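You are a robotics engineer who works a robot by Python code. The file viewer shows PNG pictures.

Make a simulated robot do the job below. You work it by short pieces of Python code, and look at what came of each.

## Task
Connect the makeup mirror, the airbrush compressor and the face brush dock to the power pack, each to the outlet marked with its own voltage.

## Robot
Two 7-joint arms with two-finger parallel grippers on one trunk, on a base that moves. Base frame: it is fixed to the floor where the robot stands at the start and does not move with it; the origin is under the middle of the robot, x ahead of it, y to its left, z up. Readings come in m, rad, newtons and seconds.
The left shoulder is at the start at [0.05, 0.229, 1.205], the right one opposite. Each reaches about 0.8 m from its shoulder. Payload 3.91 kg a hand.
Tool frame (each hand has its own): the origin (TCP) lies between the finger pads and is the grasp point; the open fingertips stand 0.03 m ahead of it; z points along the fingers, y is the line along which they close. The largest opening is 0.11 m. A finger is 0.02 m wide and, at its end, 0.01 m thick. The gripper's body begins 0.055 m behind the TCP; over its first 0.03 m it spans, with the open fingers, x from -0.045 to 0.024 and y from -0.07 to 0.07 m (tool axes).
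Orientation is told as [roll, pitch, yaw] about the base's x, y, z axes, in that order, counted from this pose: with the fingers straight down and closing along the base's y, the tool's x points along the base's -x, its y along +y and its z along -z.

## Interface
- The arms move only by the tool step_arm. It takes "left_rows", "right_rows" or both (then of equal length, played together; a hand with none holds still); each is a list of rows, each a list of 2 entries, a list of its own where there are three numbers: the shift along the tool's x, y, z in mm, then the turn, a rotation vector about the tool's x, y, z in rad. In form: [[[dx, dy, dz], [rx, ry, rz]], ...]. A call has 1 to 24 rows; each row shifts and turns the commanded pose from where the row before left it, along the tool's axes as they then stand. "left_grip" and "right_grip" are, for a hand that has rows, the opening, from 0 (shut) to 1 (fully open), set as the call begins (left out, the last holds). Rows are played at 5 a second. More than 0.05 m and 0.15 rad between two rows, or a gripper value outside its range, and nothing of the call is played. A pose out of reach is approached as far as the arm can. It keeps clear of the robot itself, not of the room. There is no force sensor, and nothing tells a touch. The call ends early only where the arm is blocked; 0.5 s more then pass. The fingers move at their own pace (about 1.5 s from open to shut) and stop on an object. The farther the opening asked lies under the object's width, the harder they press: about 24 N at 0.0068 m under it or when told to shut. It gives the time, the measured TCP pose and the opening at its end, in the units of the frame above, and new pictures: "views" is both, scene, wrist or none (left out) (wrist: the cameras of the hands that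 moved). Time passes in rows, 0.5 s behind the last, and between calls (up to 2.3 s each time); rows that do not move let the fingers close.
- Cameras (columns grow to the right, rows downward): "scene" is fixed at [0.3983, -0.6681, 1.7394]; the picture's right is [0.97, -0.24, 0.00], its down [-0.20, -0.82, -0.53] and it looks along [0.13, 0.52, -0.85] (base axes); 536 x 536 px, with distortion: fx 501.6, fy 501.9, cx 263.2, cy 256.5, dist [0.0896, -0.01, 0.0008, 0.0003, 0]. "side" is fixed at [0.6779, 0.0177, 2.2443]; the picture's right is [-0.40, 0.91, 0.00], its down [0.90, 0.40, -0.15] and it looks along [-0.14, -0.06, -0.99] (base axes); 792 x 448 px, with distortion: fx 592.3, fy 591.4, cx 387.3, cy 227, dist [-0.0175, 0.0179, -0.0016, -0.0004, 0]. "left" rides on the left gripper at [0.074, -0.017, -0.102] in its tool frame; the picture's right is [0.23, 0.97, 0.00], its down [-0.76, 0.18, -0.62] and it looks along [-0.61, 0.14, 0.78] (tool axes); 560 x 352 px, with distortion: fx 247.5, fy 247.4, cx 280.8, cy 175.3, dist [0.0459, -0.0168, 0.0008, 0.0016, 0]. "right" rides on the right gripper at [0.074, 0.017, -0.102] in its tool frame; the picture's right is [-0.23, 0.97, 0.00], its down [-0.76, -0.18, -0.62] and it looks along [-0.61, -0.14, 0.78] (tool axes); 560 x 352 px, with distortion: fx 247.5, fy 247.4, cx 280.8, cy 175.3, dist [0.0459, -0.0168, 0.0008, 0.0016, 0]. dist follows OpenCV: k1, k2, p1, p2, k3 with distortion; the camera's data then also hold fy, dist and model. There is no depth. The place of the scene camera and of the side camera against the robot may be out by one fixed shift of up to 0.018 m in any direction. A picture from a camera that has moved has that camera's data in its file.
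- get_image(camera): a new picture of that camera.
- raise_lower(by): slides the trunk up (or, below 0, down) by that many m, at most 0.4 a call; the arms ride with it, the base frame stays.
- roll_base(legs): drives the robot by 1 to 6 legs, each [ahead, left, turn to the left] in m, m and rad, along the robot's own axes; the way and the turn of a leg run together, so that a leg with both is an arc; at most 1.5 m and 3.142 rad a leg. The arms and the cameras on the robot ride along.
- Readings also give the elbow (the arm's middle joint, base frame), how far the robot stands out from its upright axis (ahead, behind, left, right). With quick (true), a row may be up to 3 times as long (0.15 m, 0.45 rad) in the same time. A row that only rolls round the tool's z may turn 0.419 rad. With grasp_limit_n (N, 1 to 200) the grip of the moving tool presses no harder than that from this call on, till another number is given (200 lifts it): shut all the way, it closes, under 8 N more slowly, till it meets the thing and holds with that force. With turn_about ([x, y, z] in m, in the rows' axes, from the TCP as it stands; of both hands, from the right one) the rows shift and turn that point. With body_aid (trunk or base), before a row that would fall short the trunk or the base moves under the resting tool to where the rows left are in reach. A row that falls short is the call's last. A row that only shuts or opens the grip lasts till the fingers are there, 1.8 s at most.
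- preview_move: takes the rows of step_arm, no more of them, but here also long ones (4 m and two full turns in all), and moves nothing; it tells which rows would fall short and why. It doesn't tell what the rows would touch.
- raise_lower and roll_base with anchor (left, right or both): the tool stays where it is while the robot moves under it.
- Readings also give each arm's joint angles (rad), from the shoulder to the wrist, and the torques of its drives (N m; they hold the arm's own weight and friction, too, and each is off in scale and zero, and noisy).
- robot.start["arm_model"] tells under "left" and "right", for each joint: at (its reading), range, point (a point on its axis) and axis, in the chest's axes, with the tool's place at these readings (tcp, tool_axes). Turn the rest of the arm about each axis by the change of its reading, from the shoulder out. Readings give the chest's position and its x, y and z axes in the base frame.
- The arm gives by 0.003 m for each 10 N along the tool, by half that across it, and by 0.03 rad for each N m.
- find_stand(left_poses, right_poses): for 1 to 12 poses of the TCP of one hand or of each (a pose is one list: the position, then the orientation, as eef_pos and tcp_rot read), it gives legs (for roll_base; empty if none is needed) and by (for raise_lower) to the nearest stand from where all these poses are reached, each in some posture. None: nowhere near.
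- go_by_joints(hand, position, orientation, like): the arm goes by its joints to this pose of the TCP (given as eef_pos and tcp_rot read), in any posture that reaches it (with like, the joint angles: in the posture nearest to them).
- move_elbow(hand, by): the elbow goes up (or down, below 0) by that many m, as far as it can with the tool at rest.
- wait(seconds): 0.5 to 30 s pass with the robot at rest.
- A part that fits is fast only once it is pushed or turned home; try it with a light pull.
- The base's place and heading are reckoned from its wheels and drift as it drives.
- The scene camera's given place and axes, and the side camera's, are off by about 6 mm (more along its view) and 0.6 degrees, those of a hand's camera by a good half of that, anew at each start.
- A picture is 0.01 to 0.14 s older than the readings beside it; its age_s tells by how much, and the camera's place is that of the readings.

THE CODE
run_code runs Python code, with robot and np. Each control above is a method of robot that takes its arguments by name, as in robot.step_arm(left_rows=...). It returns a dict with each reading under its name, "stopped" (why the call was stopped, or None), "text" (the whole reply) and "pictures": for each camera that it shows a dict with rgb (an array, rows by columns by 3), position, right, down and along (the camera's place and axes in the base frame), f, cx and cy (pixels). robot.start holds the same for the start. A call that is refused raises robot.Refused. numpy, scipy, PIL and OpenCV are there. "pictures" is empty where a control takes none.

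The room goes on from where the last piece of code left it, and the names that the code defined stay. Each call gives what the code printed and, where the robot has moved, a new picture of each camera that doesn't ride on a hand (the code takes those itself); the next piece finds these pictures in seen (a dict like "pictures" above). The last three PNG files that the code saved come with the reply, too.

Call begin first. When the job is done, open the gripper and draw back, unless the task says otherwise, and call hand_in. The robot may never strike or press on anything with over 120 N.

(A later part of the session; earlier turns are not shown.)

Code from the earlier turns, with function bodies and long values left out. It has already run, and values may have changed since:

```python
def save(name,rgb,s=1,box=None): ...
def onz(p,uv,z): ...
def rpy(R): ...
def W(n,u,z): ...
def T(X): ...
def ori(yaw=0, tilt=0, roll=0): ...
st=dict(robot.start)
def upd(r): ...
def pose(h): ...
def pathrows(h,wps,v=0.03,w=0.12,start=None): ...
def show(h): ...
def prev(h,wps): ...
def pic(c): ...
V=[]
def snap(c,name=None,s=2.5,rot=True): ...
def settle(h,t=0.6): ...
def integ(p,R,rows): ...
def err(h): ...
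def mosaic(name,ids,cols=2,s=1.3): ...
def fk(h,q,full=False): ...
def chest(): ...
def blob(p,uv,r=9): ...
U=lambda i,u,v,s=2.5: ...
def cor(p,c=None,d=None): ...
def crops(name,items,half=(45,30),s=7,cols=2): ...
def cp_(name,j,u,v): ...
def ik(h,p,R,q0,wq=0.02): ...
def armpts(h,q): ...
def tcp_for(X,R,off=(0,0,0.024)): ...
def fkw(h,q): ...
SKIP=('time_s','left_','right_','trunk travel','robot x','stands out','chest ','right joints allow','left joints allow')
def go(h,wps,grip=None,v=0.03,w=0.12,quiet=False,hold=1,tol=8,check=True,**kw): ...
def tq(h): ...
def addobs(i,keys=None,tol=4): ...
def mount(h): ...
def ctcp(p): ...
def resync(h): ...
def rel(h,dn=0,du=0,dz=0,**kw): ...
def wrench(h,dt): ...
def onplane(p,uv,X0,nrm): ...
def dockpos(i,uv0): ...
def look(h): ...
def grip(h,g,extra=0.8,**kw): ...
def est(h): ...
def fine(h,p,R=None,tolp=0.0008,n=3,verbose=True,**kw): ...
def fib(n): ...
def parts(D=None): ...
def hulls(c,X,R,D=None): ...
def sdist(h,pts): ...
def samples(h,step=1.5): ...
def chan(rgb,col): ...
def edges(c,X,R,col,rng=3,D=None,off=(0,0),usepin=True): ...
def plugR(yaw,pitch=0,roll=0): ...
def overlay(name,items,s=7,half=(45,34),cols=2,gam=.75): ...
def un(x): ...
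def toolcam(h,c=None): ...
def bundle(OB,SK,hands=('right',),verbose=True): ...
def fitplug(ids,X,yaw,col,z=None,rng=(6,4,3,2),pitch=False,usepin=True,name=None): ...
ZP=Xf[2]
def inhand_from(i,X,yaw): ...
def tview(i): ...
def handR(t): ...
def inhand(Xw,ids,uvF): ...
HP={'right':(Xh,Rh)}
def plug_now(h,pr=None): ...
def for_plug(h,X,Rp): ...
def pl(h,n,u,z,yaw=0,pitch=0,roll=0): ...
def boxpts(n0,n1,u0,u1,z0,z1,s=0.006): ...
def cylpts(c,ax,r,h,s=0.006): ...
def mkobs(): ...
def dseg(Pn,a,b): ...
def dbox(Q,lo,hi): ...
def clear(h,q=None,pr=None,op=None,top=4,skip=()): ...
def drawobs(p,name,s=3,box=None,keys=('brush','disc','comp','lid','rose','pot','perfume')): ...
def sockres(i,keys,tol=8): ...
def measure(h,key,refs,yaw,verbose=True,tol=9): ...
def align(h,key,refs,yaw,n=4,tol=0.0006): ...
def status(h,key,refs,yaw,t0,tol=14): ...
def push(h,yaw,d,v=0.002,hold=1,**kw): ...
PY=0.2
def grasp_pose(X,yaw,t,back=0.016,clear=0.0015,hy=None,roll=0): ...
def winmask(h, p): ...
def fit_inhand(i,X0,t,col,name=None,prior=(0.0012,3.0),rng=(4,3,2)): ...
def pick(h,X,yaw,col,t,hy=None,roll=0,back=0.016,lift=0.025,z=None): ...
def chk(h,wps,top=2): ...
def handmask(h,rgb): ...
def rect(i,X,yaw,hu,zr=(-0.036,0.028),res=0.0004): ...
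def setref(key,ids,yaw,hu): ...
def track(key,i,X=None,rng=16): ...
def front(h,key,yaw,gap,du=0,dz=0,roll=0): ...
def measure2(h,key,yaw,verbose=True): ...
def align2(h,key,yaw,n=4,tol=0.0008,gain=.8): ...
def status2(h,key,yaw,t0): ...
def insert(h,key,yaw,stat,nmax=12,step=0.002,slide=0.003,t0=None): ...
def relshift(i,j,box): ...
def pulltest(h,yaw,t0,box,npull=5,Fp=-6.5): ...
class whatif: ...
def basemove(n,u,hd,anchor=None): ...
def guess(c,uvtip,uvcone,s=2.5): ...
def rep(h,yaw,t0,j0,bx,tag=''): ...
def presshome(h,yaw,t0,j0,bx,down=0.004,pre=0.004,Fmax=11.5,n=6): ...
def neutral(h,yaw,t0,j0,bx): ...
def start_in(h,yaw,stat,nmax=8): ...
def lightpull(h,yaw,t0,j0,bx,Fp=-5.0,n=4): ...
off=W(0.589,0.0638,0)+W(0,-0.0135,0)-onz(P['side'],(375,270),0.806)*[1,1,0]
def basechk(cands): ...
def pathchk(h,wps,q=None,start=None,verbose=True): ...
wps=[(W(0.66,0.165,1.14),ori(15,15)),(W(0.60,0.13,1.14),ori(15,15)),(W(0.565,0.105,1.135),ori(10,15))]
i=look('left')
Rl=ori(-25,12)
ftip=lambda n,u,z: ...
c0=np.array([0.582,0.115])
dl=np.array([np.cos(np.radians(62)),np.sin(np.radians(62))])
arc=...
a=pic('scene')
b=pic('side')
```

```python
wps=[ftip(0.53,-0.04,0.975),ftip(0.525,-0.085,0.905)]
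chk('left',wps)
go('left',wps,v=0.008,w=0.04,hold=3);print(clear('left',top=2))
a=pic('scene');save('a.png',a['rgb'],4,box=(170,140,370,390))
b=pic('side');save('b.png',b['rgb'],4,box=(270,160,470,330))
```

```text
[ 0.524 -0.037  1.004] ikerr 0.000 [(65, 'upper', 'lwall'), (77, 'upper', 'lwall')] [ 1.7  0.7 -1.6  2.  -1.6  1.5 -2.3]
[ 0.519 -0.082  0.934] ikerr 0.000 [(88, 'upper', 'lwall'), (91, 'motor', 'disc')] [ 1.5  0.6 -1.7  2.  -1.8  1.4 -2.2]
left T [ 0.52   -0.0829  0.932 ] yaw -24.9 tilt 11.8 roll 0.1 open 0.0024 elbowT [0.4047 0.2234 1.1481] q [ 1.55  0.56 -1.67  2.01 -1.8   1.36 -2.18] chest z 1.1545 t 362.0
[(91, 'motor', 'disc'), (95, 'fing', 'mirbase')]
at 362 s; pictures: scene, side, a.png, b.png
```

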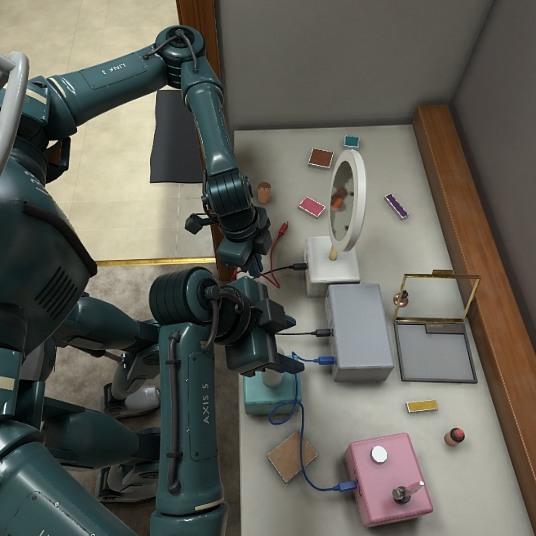

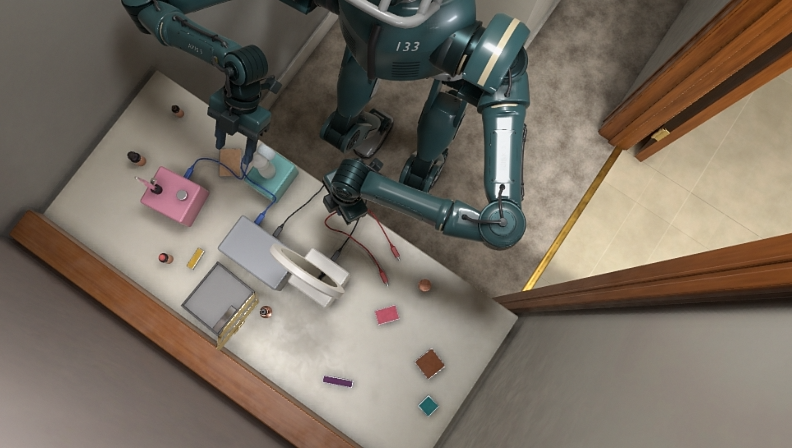

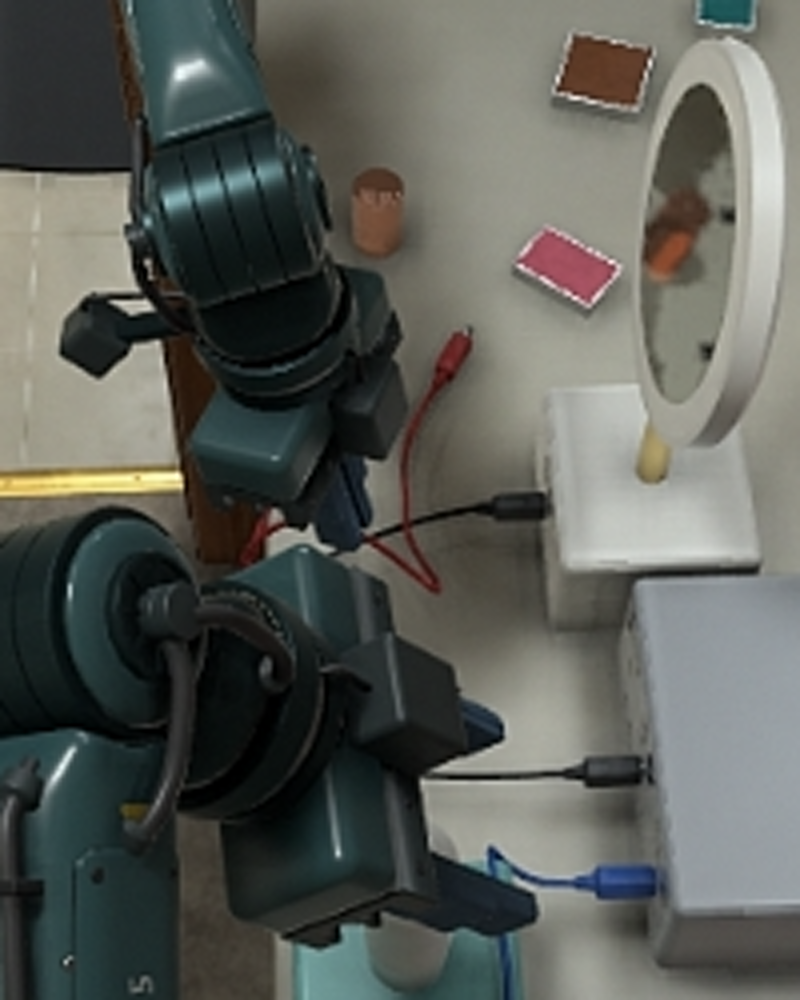

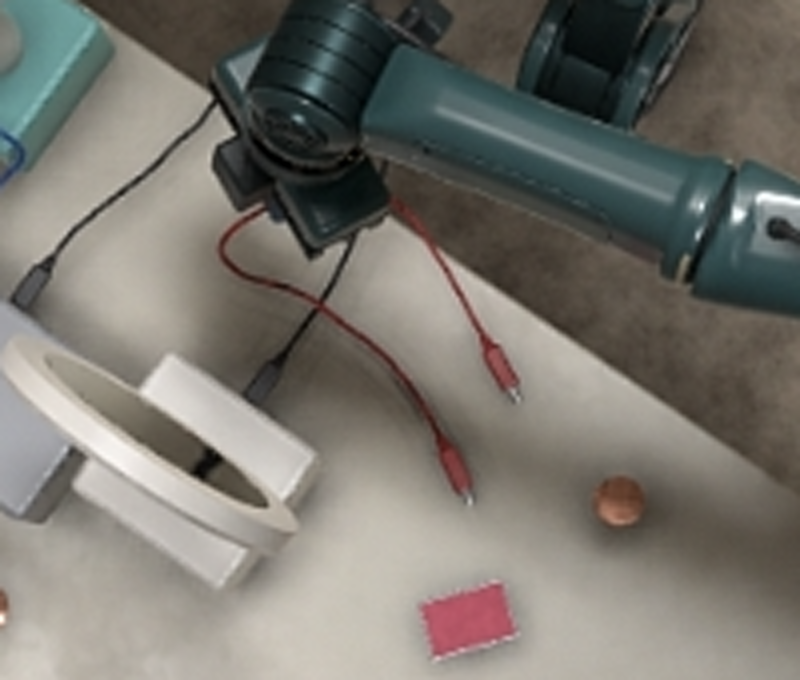

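```python
Rl=ori(-8,10)
wps=[ftip(0.55,-0.11,0.87),ftip(0.555,-0.128,0.822)]
chk('left',wps)
go('left',wps,v=0.007,w=0.04,hold=3);print(clear('left',top=2))
a=pic('scene');save('a.png',a['rgb'],4,box=(170,140,370,390))
b=pic('side');save('b.png',b['rgb'],4,box=(270,160,470,330))
i=look('left');save('c.png',V[i]['rgb'],2)
```

```text
[ 0.545 -0.109  0.9  ] ikerr 0.000 [(68, 'fing', 'mirbase'), (69, 'motor', 'disc')] [ 1.5  0.4 -1.7  1.8 -1.9  1.4 -1.9]
[ 0.55  -0.127  0.852] ikerr 0.000 [(59, 'motor', 'mirbase'), (65, 'fing', 'mirbase')] [ 1.4  0.3 -1.7  1.7 -1.9  1.3 -1.9]
left T [ 0.5509 -0.1284  0.8519] yaw -8.2 tilt 10.0 roll 0.1 open 0.0024 elbowT [0.4353 0.158  1.1021] q [ 1.41  0.32 -1.74  1.72 -1.93  1.31 -1.9 ] chest z 1.1545 t 365.9
[(60, 'motor', 'mirbase'), (64, 'fing', 'mirbase')]
at 366 s; pictures: scene, side, a.png, b.png, c.png
```

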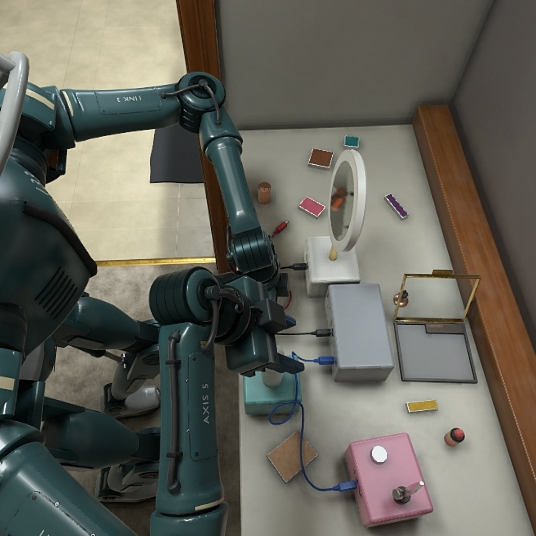

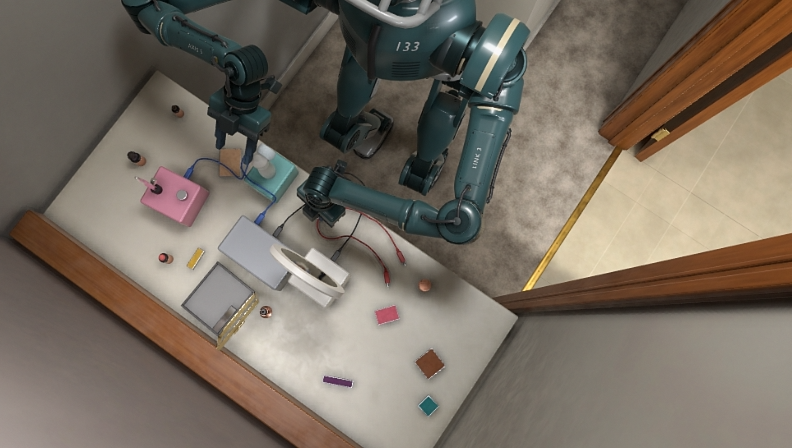

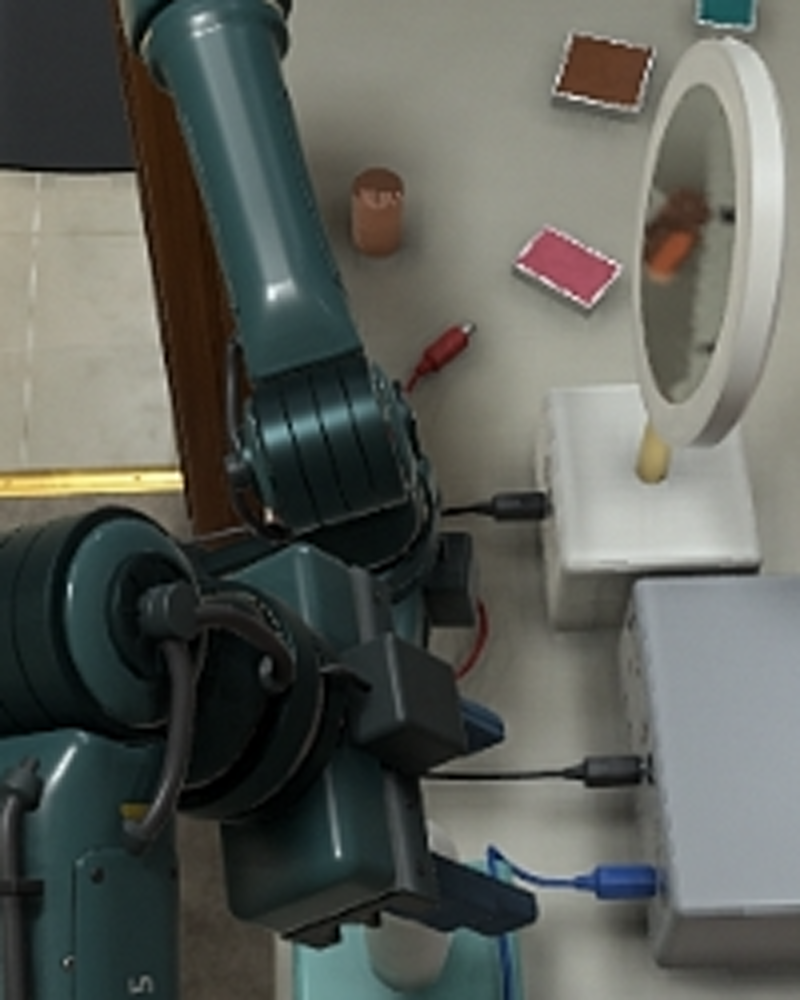

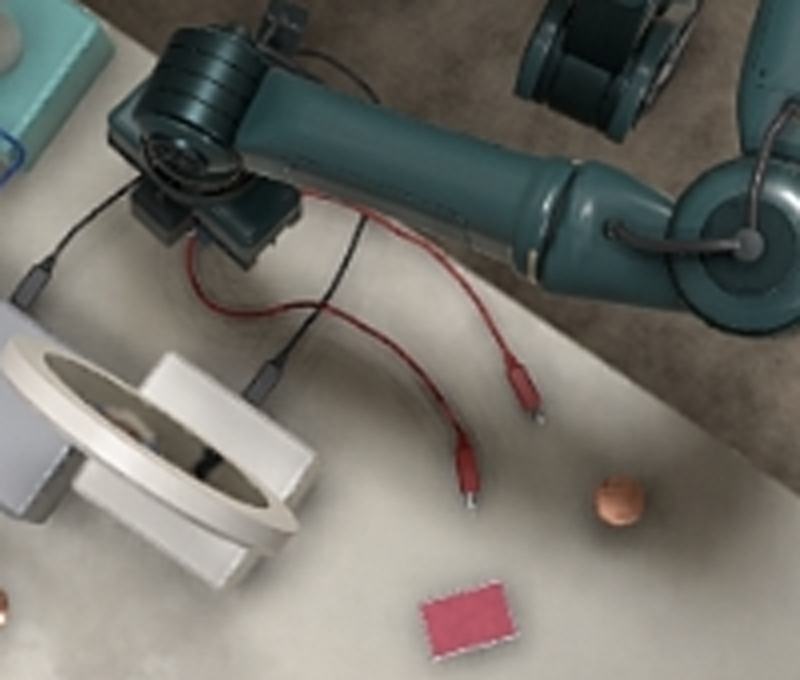

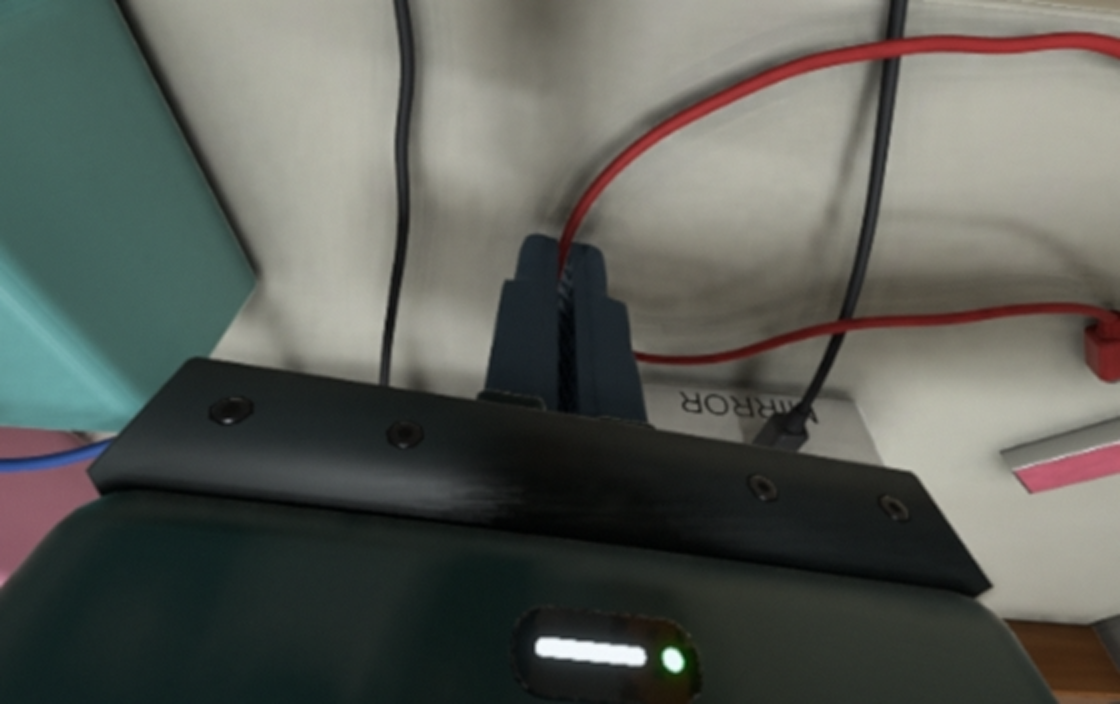

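```python
go('left',[ftip(0.558,-0.132,0.809)],v=0.005,hold=2,quiet=True)
grip('left',0.2,extra=1.0)
rel('left',dz=0.05,v=0.01,hold=2)
i=look('left');save('c.png',V[i]['rgb'],2)
wps=[(W(0.52,-0.09,0.96),ori(0,10))]
chk('left',wps);go('left',wps,v=0.02)
i=look('left');save('a.png',V[i]['rgb'],2.5)
b=pic('side');save('b.png',b['rgb'],4,box=(270,160,470,330))
```

```text
grip 0.2 t 367.8 0.0217 -> 0.0217
left T [ 0.5538 -0.1326  0.8864] yaw -8.2 tilt 10.0 roll 0.1 open 0.0217 elbowT [0.4362 0.1574 1.1221] q [ 1.46  0.32 -1.7   1.74 -1.87  1.37 -1.91] chest z 1.1545 t 370.5
[ 0.52 -0.09  0.96] ikerr 0.000 [(71, 'fing', 'mirbase'), (72, 'motor', 'disc')] [ 1.6  0.5 -1.6  2.  -1.7  1.5 -1.7]
left T [ 0.5198 -0.0899  0.9601] yaw 0.0 tilt 10.0 roll 0.1 open 0.0217 elbowT [0.4197 0.2018 1.161 ] q [ 1.58  0.48 -1.62  1.97 -1.76  1.5  -1.73] chest z 1.1592 t 372.0
at 372 s; pictures: scene, side, c.png, a.png, b.png
```

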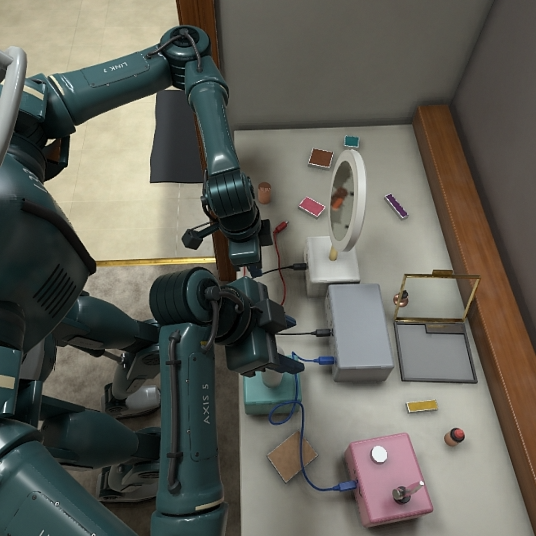

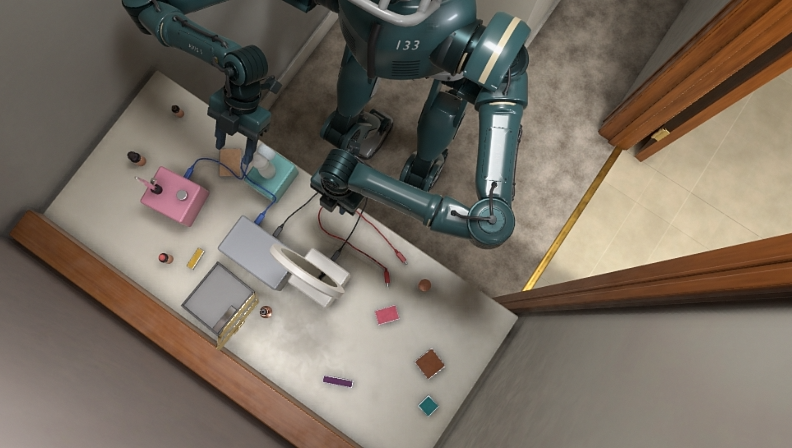

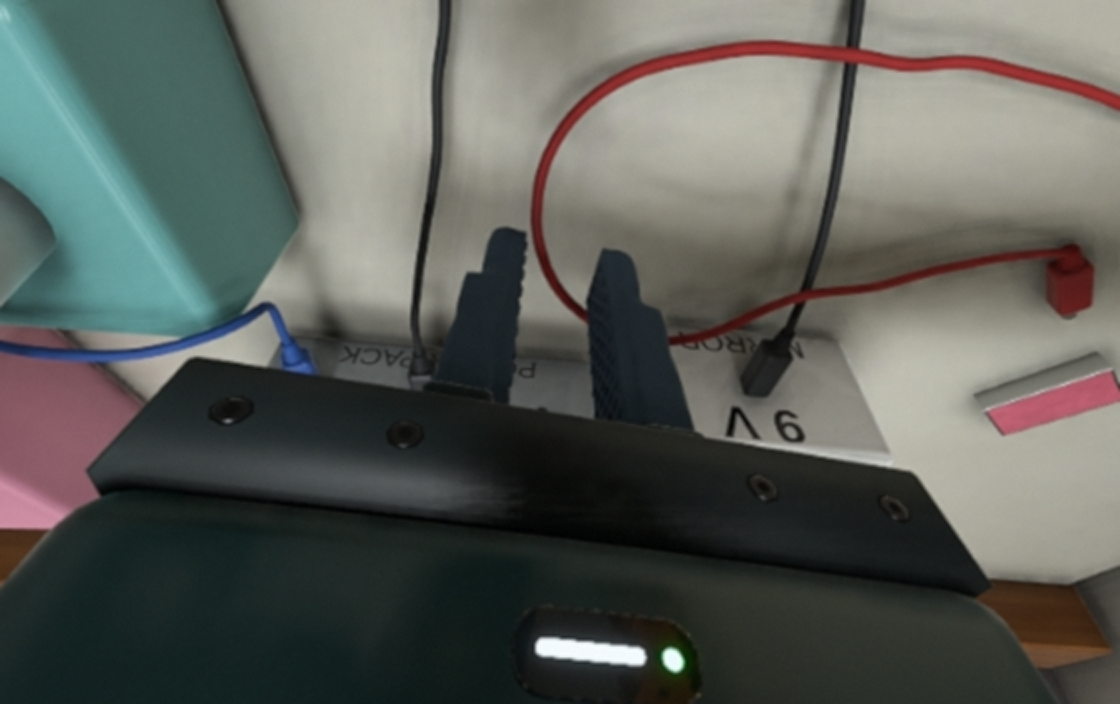

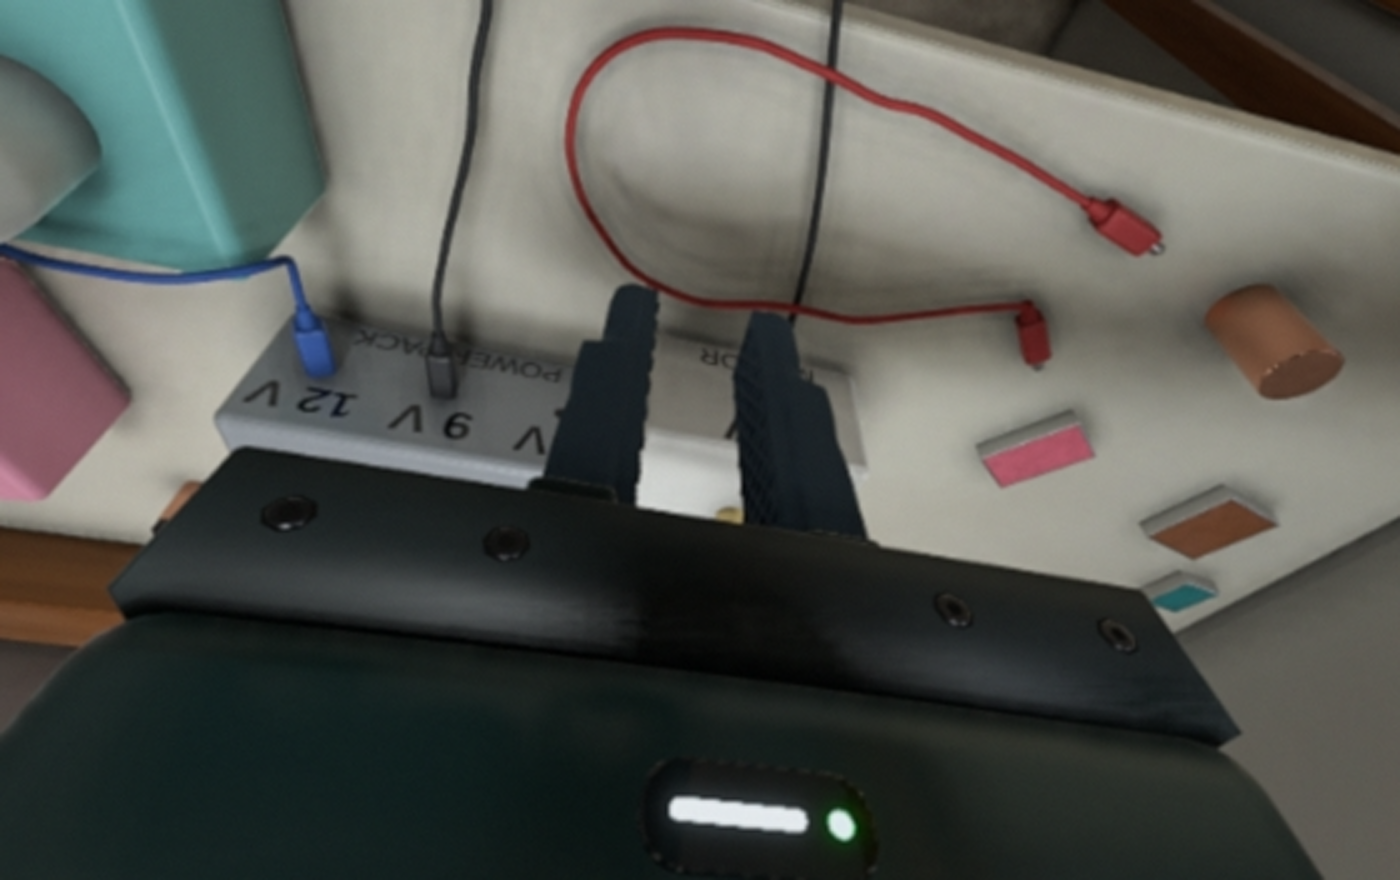

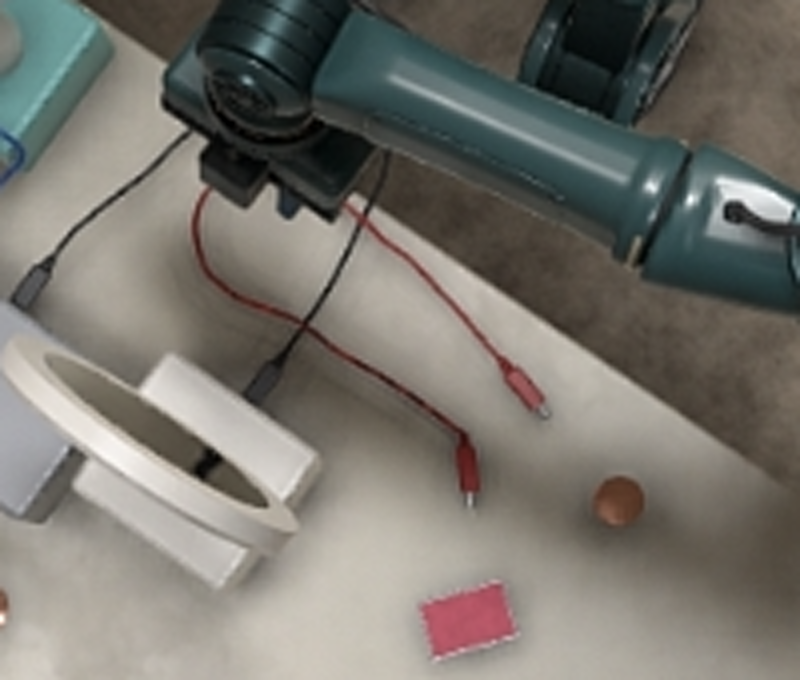

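```python
c=V[i]
Xn,yn=guess(c,(1163,249),(1086,203));Xf,yf=guess(c,(1038,368),(1028,303))
print(T(Xn),yn,T(Xf),yf)
for nm,(t_,c_) in {'near':((548,414),(503,362)),'far':((472,505),(464,436))}.items():
    a_=onz(b,(270+t_[0]/4,160+t_[1]/4),ZP)+off;b_=onz(b,(270+c_[0]/4,160+c_[1]/4),ZP)+off;d=T(a_-b_);print(nm,T((a_+b_)/2)+d/np.linalg.norm(d)*.0135,np.degrees(np.arctan2(d[1],d[0])))
print(HP['right'])
```

```text
len 0.04378500795182329
len 0.04286521686534305
[0.5263 0.0906 0.8065] 76.54682071045276 [0.5912 0.0858 0.8065] 40.07406196237431
near [0.5299 0.0982 0.8065] 75.16108174473727
far [0.5979 0.0937 0.8065] 41.17390115385069
(array([-0.0154, -0.0002,  0.0328]), array([[-0.9595,  0.    , -0.2818],
       [ 0.    ,  1.    ,  0.    ],
       [ 0.2818,  0.    , -0.9595]]))
at 372 s; pictures: none, as the robot has not moved
```

```python
def HPfor(t,back=0.016):
    pg,Rg=grasp_pose(W(.5,0,ZP),0,t,back=back);return (Rg.T@(W(.5,0,ZP)-pg),Rg.T@plugR(0))
HPold=HP['right']
for t in (18,24):
  HP['right']=HPfor(t)
  for roll in (0,8,15):
    pr=front('right','p5',PY,0.0,roll=roll);print(t,roll,T(pr[0]),[x for x in clear('right',q=st['right_joint angles'],pr=pr,op=0.036,top=12) if x[1] not in('upper','fore')][:4])
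HP['right']=HPfor(22)
pg,Rg=grasp_pose(Xn,yn,22)
path=[(W(0.50,-0.05,1.02),ori(45,22)),(pg+[0,0,0.05],Rg),(pg,Rg),(pg+[0,0,0.08],Rg),front('right','p5',PY,0.05,dz=0.05),front('right','p5',PY,0.0)]
for cand in [(0.078,0.02,25),(0.08,-0.03,20),(0.07,-0.05,15)]:
    print(cand)
    with whatif(*cand): pathchk('right',path)
```

```text
18 0 [ 0.6364 -0.1346  0.8706] [(0, 'fing', 'mirbase'), (7, 'fing', 'pack'), (10, 'motor', 'disc'), (16, 'wrist', 'disc')]
18 8 [ 0.6364 -0.1384  0.8704] [(3, 'fing', 'mirbase'), (6, 'fing', 'pack'), (23, 'motor', 'disc'), (26, 'wrist', 'disc')]
18 15 [ 0.6365 -0.1417  0.8697] [(6, 'fing', 'pack'), (7, 'fing', 'mirbase'), (34, 'body', 'disc'), (37, 'carr', 'pack')]
24 0 [ 0.6332 -0.1346  0.8705] [(0, 'fing', 'mirbase'), (7, 'fing', 'pack'), (24, 'motor', 'disc'), (33, 'wrist', 'disc')]
24 8 [ 0.6332 -0.1384  0.8702] [(3, 'fing', 'mirbase'), (7, 'fing', 'pack'), (33, 'motor', 'disc'), (41, 'wrist', 'disc')]
24 15 [ 0.6332 -0.1417  0.8696] [(7, 'fing', 'mirbase'), (7, 'fing', 'pack'), (38, 'wrist', 'brush'), (41, 'body', 'dock')]
(0.078, 0.02, 25)
   [ 0.5  -0.05  1.02] ik 0.000 [(80, 'upper', 'brush'), (93, 'fore', 'brush')] [ 1.2  1.3 -1.1  2.5  1.4 -1.5  0.8] elb [ 0.43 -0.39  1.14]
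   [0.52  0.064 0.884] ik 0.000 [(13, 'upper', 'brush'), (23, 'fore', 'brush')] [ 1.   0.9 -1.3  2.1  1.1 -1.2  0.2] elb [ 0.48 -0.3   1.06]
   [0.52  0.064 0.834] ik 0.000 [(-3, 'upper', 'brush'), (5, 'fore', 'brush')] [ 1.   0.9 -1.4  2.   1.  -1.1  0.2] elb [ 0.47 -0.3   1.04]
   [0.52  0.064 0.914] ik 0.000 [(10, 'upper', 'brush'), (19, 'fore', 'brush')] [ 1.1  0.9 -1.3  2.1  1.2 -1.3  0.2] elb [ 0.48 -0.3   1.07]
   [ 0.584 -0.135  0.921] ik 0.000 [(33, 'fing', 'mirbase'), (40, 'fing', 'mirbase')] [ 1.   1.4 -1.2  2.2  1.  -1.4  1.3] elb [ 0.41 -0.41  1.13]
   [ 0.634 -0.135  0.871] ik 0.000 [(0, 'fing', 'mirbase'), (6, 'fing', 'mirbase')] [ 0.9  1.3 -1.2  2.   0.9 -1.3  1.2] elb [ 0.42 -0.39  1.1 ]
(0.08, -0.03, 20)
   [ 0.5  -0.05  1.02] ik 0.000 [(95, 'upper', 'brush'), (96, 'upper', 'brush')] [ 1.3  0.9 -1.1  2.3  1.3 -1.6  0.9] elb [ 0.47 -0.39  1.11]
   [0.52  0.064 0.884] ik 0.000 [(-2, 'upper', 'brush'), (9, 'fore', 'brush')] [ 1.1  0.6 -1.3  1.9  1.1 -1.3  0.2] elb [ 0.48 -0.3   1.05]
   [0.52  0.064 0.834] ik 0.000 [(-17, 'upper', 'brush'), (-10, 'upper', 'brush')] [ 1.   0.6 -1.4  1.8  1.  -1.2  0.2] elb [ 0.48 -0.3   1.03]
   [0.52  0.064 0.914] ik 0.000 [(-6, 'upper', 'brush'), (5, 'fore', 'brush')] [ 1.2  0.6 -1.3  1.9  1.2 -1.3  0.3] elb [ 0.49 -0.3   1.06]
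   [ 0.584 -0.135  0.921] ik 0.000 [(23, 'upper', 'brush'), (27, 'fore', 'brush')] [ 1.   1.1 -1.2  2.1  0.9 -1.6  1.4] elb [ 0.43 -0.42  1.08]
   [ 0.634 -0.135  0.871] ik 0.000 [(0, 'fing', 'mirbase'), (6, 'fing', 'mirbase')] [ 1.   1.  -1.2  1.9  0.9 -1.4  1.2] elb [ 0.44 -0.41  1.06]
(0.07, -0.05, 15)
   [ 0.5  -0.05  1.02] ik 0.000 [(94, 'upper', 'brush'), (98, 'fore', 'brush')] [ 1.3  0.7 -1.2  2.2  1.3 -1.6  0.8] elb [ 0.46 -0.39  1.11]
   [0.52  0.064 0.884] ik 0.000 [(5, 'upper', 'brush'), (15, 'fore', 'brush')] [ 1.2  0.4 -1.4  1.7  1.1 -1.3  0.2] elb [ 0.46 -0.3   1.05]
   [0.52  0.064 0.834] ik 0.000 [(-5, 'upper', 'brush'), (-1, 'upper', 'brush')] [ 1.1  0.4 -1.4  1.7  1.1 -1.2  0.1] elb [ 0.45 -0.3   1.03]
   [0.52  0.064 0.914] ik 0.000 [(2, 'upper', 'brush'), (12, 'fore', 'brush')] [ 1.2  0.5 -1.3  1.8  1.2 -1.3  0.2] elb [ 0.47 -0.3   1.06]
   [ 0.584 -0.135  0.921] ik 0.000 [(26, 'upper', 'brush'), (30, 'fore', 'brush')] [ 1.1  0.9 -1.2  2.   0.9 -1.6  1.3] elb [ 0.43 -0.42  1.07]
   [ 0.634 -0.135  0.871] ik 0.000 [(0, 'fing', 'mirbase'), (6, 'fing', 'mirbase')] [ 1.1  0.8 -1.2  1.8  0.9 -1.4  1.2] elb [ 0.43 -0.4   1.05]
at 372 s; pictures: none, as the robot has not moved
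```

```python
HP['right']=HPold
wps=[(W(0.43,0.0,1.05),ori(5,5))]
chk('left',wps);go('left',wps,v=0.02);print(clear('left',top=2))
basechk([(0.04,-0.15,5),(0.04,-0.15,14),(0.04,-0.15,22),(0.04,-0.07,22),(0.04,0.0,22)])
```

```text
[0.43 0.   1.05] ikerr 0.000 [(53, 'upper', 'lwall'), (66, 'fore', 'lwall')] [ 1.8  0.8 -1.4  2.3 -1.4  1.7 -1.7]
left T [0.4296 0.0018 1.0507] yaw 5.1 tilt 4.9 roll 0.2 open 0.0217 elbowT [0.3432 0.2856 1.199 ] q [ 1.74  0.84 -1.43  2.3  -1.4   1.68 -1.67] chest z 1.1592 t 374.1
[(53, 'upper', 'lwall'), (66, 'fore', 'lwall')]
(0.04, -0.15, 5) L [[0.27, 0.32, 1.2], [0.35, 0.03, 1.05]] [(74, 'upper', 'lwall')] R [[0.35, -0.57, 1.14], [0.48, -0.27, 1.09]] [(72, 'fing', 'brush')]
(0.04, -0.15, 14) L [[0.19, 0.35, 1.2], [0.32, 0.08, 1.05]] [(131, 'upper', 'lwall')] R [[0.41, -0.51, 1.14], [0.49, -0.2, 1.09]] [(77, 'fing', 'brush')]
(0.04, -0.15, 22) L [[0.12, 0.36, 1.2], [0.29, 0.12, 1.05]] [(189, 'fore', 'lwall')] R [[0.46, -0.46, 1.14], [0.49, -0.14, 1.09]] [(116, 'fing', 'brush')]
(0.04, -0.07, 22) L [[0.12, 0.44, 1.2], [0.29, 0.2, 1.05]] [(148, 'fore', 'lwall')] R [[0.46, -0.38, 1.14], [0.49, -0.06, 1.09]] [(112, 'upper', 'brush')]
(0.04, 0.0, 22) L [[0.12, 0.51, 1.2], [0.29, 0.27, 1.05]] [(113, 'fore', 'lwall')] R [[0.46, -0.31, 1.14], [0.49, 0.01, 1.09]] [(92, 'upper', 'brush')]
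at 374 s; pictures: scene, side
```

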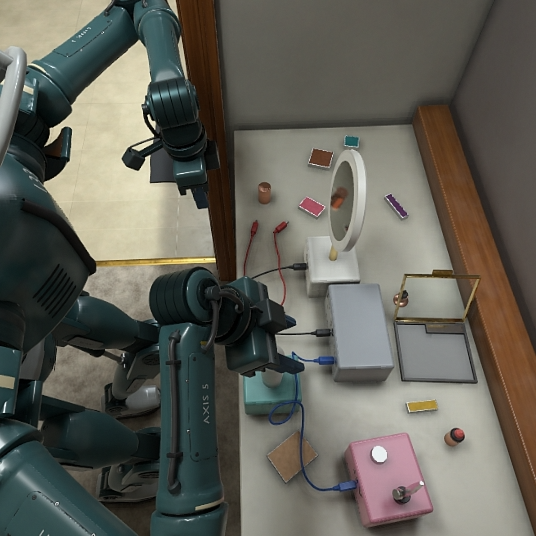

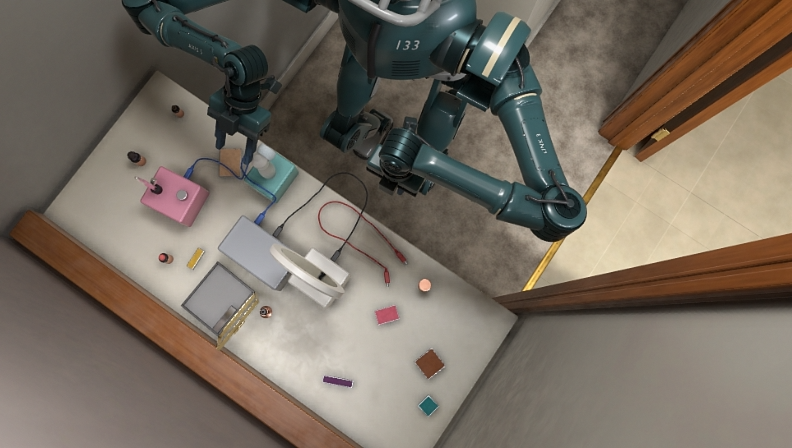

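```python
b=pic('side')
for uv in [(600,137),(622,148),(641,159),(524,290)]: print(uv,T(onz(b,uv,0.0)))
basemove(0.04,-0.15,22)
basemove(0.04,0.0,22)
print(clear('left',top=2),clear('right',top=2))
```

```text
(600, 137) [-0.3823  0.439   0.    ]
(622, 148) [-0.3933  0.5336  0.    ]
(641, 159) [-0.3975  0.6181  0.    ]
(524, 290) [0.2919 0.5155 0.    ]
[[-0.07247121574685261, 0.037318307133798, 0.0], [0.0, 0.0, 0.2964162072300931]]
None []
chest [ 0.0408 -0.1494  1.1604] 21.463275172507593
right T [ 0.4958 -0.1449  1.0898] yaw 21.9 tilt 35.8 roll -0.2 open 0.0557 elbowT [ 0.4587 -0.4612  1.1394] q [ 1.44  0.81 -1.1   2.3   1.12 -1.81  1.31] chest z 1.1604 t 377.1
left T [0.2904 0.1121 1.051 ] yaw 21.5 tilt 5.0 roll 0.3 open 0.0217 elbowT [0.1254 0.3625 1.2001] q [ 1.74  0.84 -1.44  2.3  -1.4   1.68 -1.67] chest z 1.1604 t 377.1
[[0.053940817157945777, 0.13934048860030984, 0.0]]
None []
chest [0.0359 0.0052 1.1595] 21.422802069684945
right T [0.491  0.009  1.0903] yaw 21.9 tilt 35.9 roll -0.2 open 0.0557 elbowT [ 0.4526 -0.3043  1.1421] q [ 1.44  0.81 -1.1   2.3   1.12 -1.81  1.31] chest z 1.1595 t 379.9
left T [0.2865 0.2688 1.0506] yaw 21.5 tilt 5.0 roll 0.3 open 0.0217 elbowT [0.1207 0.518  1.2003] q [ 1.74  0.84 -1.44  2.3  -1.4   1.68 -1.67] chest z 1.1595 t 379.9
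[(111, 'motor', 'lwall'), (112, 'fore', 'lwall')] [(94, 'upper', 'brush'), (107, 'fore', 'brush')]
at 380 s; pictures: scene, side
```

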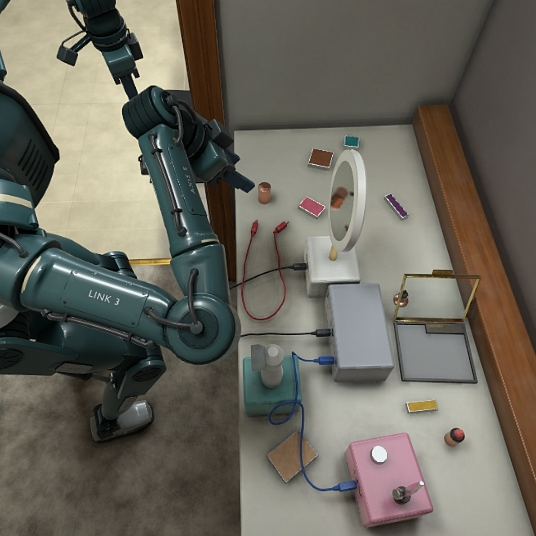

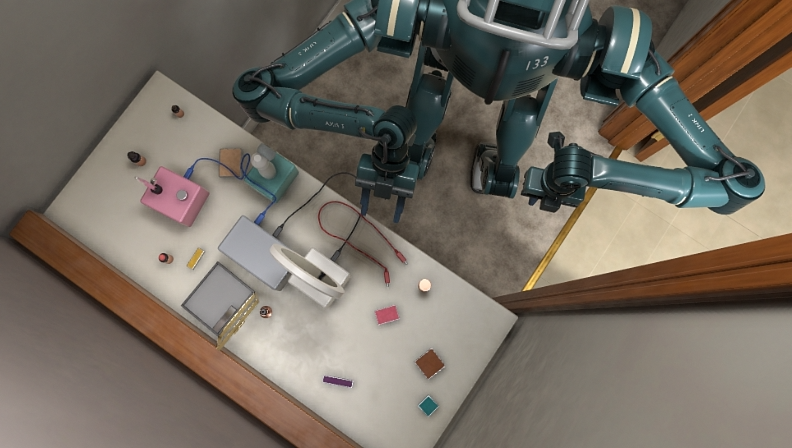

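```python
r=upd(robot.move_elbow(hand='right',by=0.07));print([l for l in r['text'].split('\n') if l.strip() and not l.startswith(SKIP)])
upd(robot.wait(seconds=0.6));resync('right');show('right')
wps=[(W(0.52,-0.10,1.0),ori(5,28)),(W(0.565,-0.14,0.91),ori(0,28))]
chk('right',wps)
for w_ in wps: go('right',[w_],v=0.02,w=0.08,grip=0.9,hold=2);print(clear('right',top=2))
i=look('right');save('a.png',V[i]['rgb'],2.5);sockres(i,['p5'],tol=14)
```

```text
[]
right T [0.491  0.0089 1.0903] yaw 21.9 tilt 35.9 roll -0.1 open 0.0557 elbowT [ 0.4431 -0.3265  1.2096] q [ 1.8   0.88 -1.48  2.3   1.24 -1.57  1.4 ] chest z 1.1593 t 381.6
[ 0.52 -0.1   1.  ] ikerr 0.000 [(112, 'fing', 'disc'), (114, 'fing', 'brush')] [ 1.6  1.2 -1.6  2.3  1.1 -1.5  1.4]
[ 0.565 -0.14   0.91 ] ikerr 0.000 [(44, 'fing', 'mirbase'), (60, 'fing', 'dock')] [ 1.5  1.2 -1.7  2.2  0.9 -1.3  1.4]
right T [ 0.5205 -0.1001  1.0046] yaw 4.9 tilt 28.2 roll 0.4 open 0.0988 elbowT [ 0.3889 -0.4081  1.1655] q [ 1.64  1.21 -1.6   2.33  1.13 -1.5   1.42] chest z 1.1588 t 383.6
[(92, 'fing', 'brush'), (111, 'fing', 'disc')]
right T [ 0.5641 -0.1423  0.9094] yaw 0.2 tilt 27.9 roll -0.0 open 0.0988 elbowT [ 0.3754 -0.4177  1.1433] q [ 1.51  1.26 -1.77  2.16  0.91 -1.26  1.42] chest z 1.1536 t 385.3
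[(38, 'fing', 'dock'), (43, 'fing', 'mirbase')]
p5 px [299.696  145.5627] res [ 1.3 -0.1] d on z [0.3 1.2 0. ] d on face [0.  1.2 0.2] dia 5.9
at 385 s; pictures: scene, side, a.png
```

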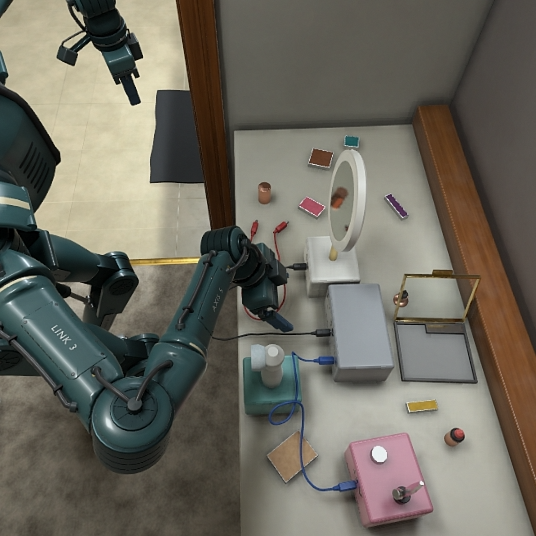

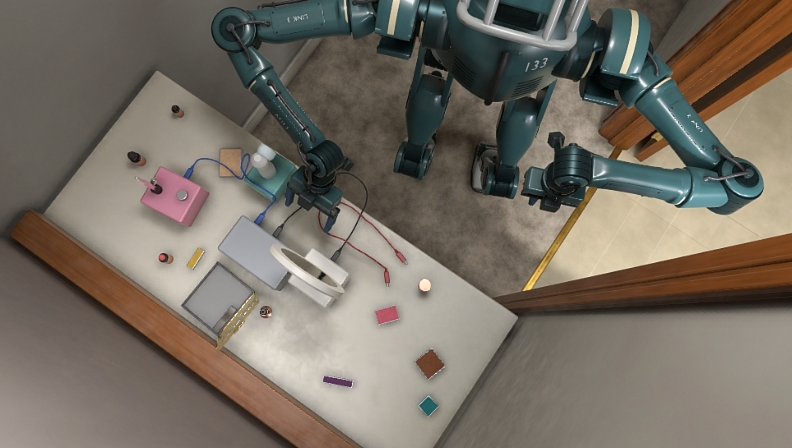

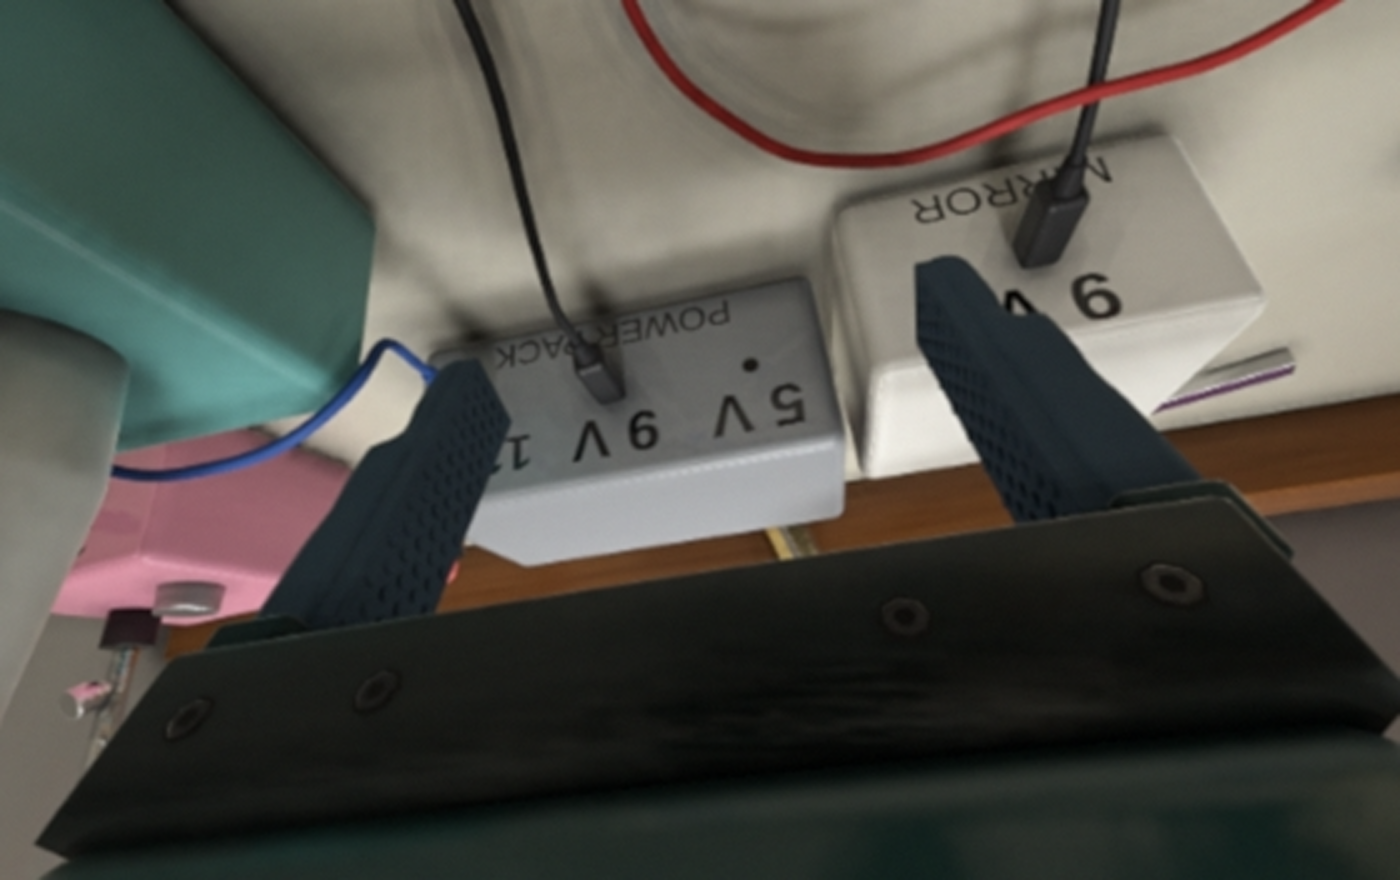

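```python
i_far=i
HP['right']=HPfor(22)
grip('right',0.36,extra=0.6)
ids=[]
for gap,du,dz in[(0.035,-0.004,0.006),(0.018,-0.004,0.0)]:
    pr=front('right','p5',PY,gap,du=du,dz=dz,roll=8);chk('right',[pr]);go('right',[pr],v=0.012,w=0.06,hold=3);ids.append(look('right'));sockres(ids[-1],['p5'],tol=14)
save('a.png',V[ids[-1]]['rgb'],2.5)
```

```text
grip 0.36 t 386.5 0.0396 -> 0.0396
[ 0.599 -0.143  0.876] ikerr 0.000 [(15, 'fing', 'mirbase'), (28, 'fing', 'mirbase')] [ 1.5  1.2 -1.8  1.9  1.1 -1.   1.3]
right T [ 0.6    -0.1439  0.8769] yaw -3.2 tilt 21.9 roll 8.6 open 0.0396 elbowT [ 0.3798 -0.4172  1.1343] q [ 1.44  1.24 -1.76  1.94  1.09 -1.02  1.26] chest z 1.1536 t 388.9
p5 px [295.497  168.8114] res [-0.1  0.9] d on z [ 1.2 -0.3  0. ] d on face [-0.  -0.3  0.7] dia 7.3
[ 0.616 -0.142  0.87 ] ikerr 0.000 [(7, 'fing', 'mirbase'), (25, 'fing', 'pack')] [ 1.4  1.2 -1.8  1.9  1.1 -1.   1.2]
right T [ 0.6146 -0.1409  0.8687] yaw -3.2 tilt 21.9 roll 8.5 open 0.0396 elbowT [ 0.3891 -0.4081  1.1311] q [ 1.43  1.21 -1.76  1.87  1.1  -1.    1.23] chest z 1.1536 t 390.0
p5 px [293.4883 167.8174] res [1.4 1. ] d on z [1.9 0.7 0. ] d on face [0.  0.8 1.2] dia 7.9
at 390 s; pictures: scene, side, a.png
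```

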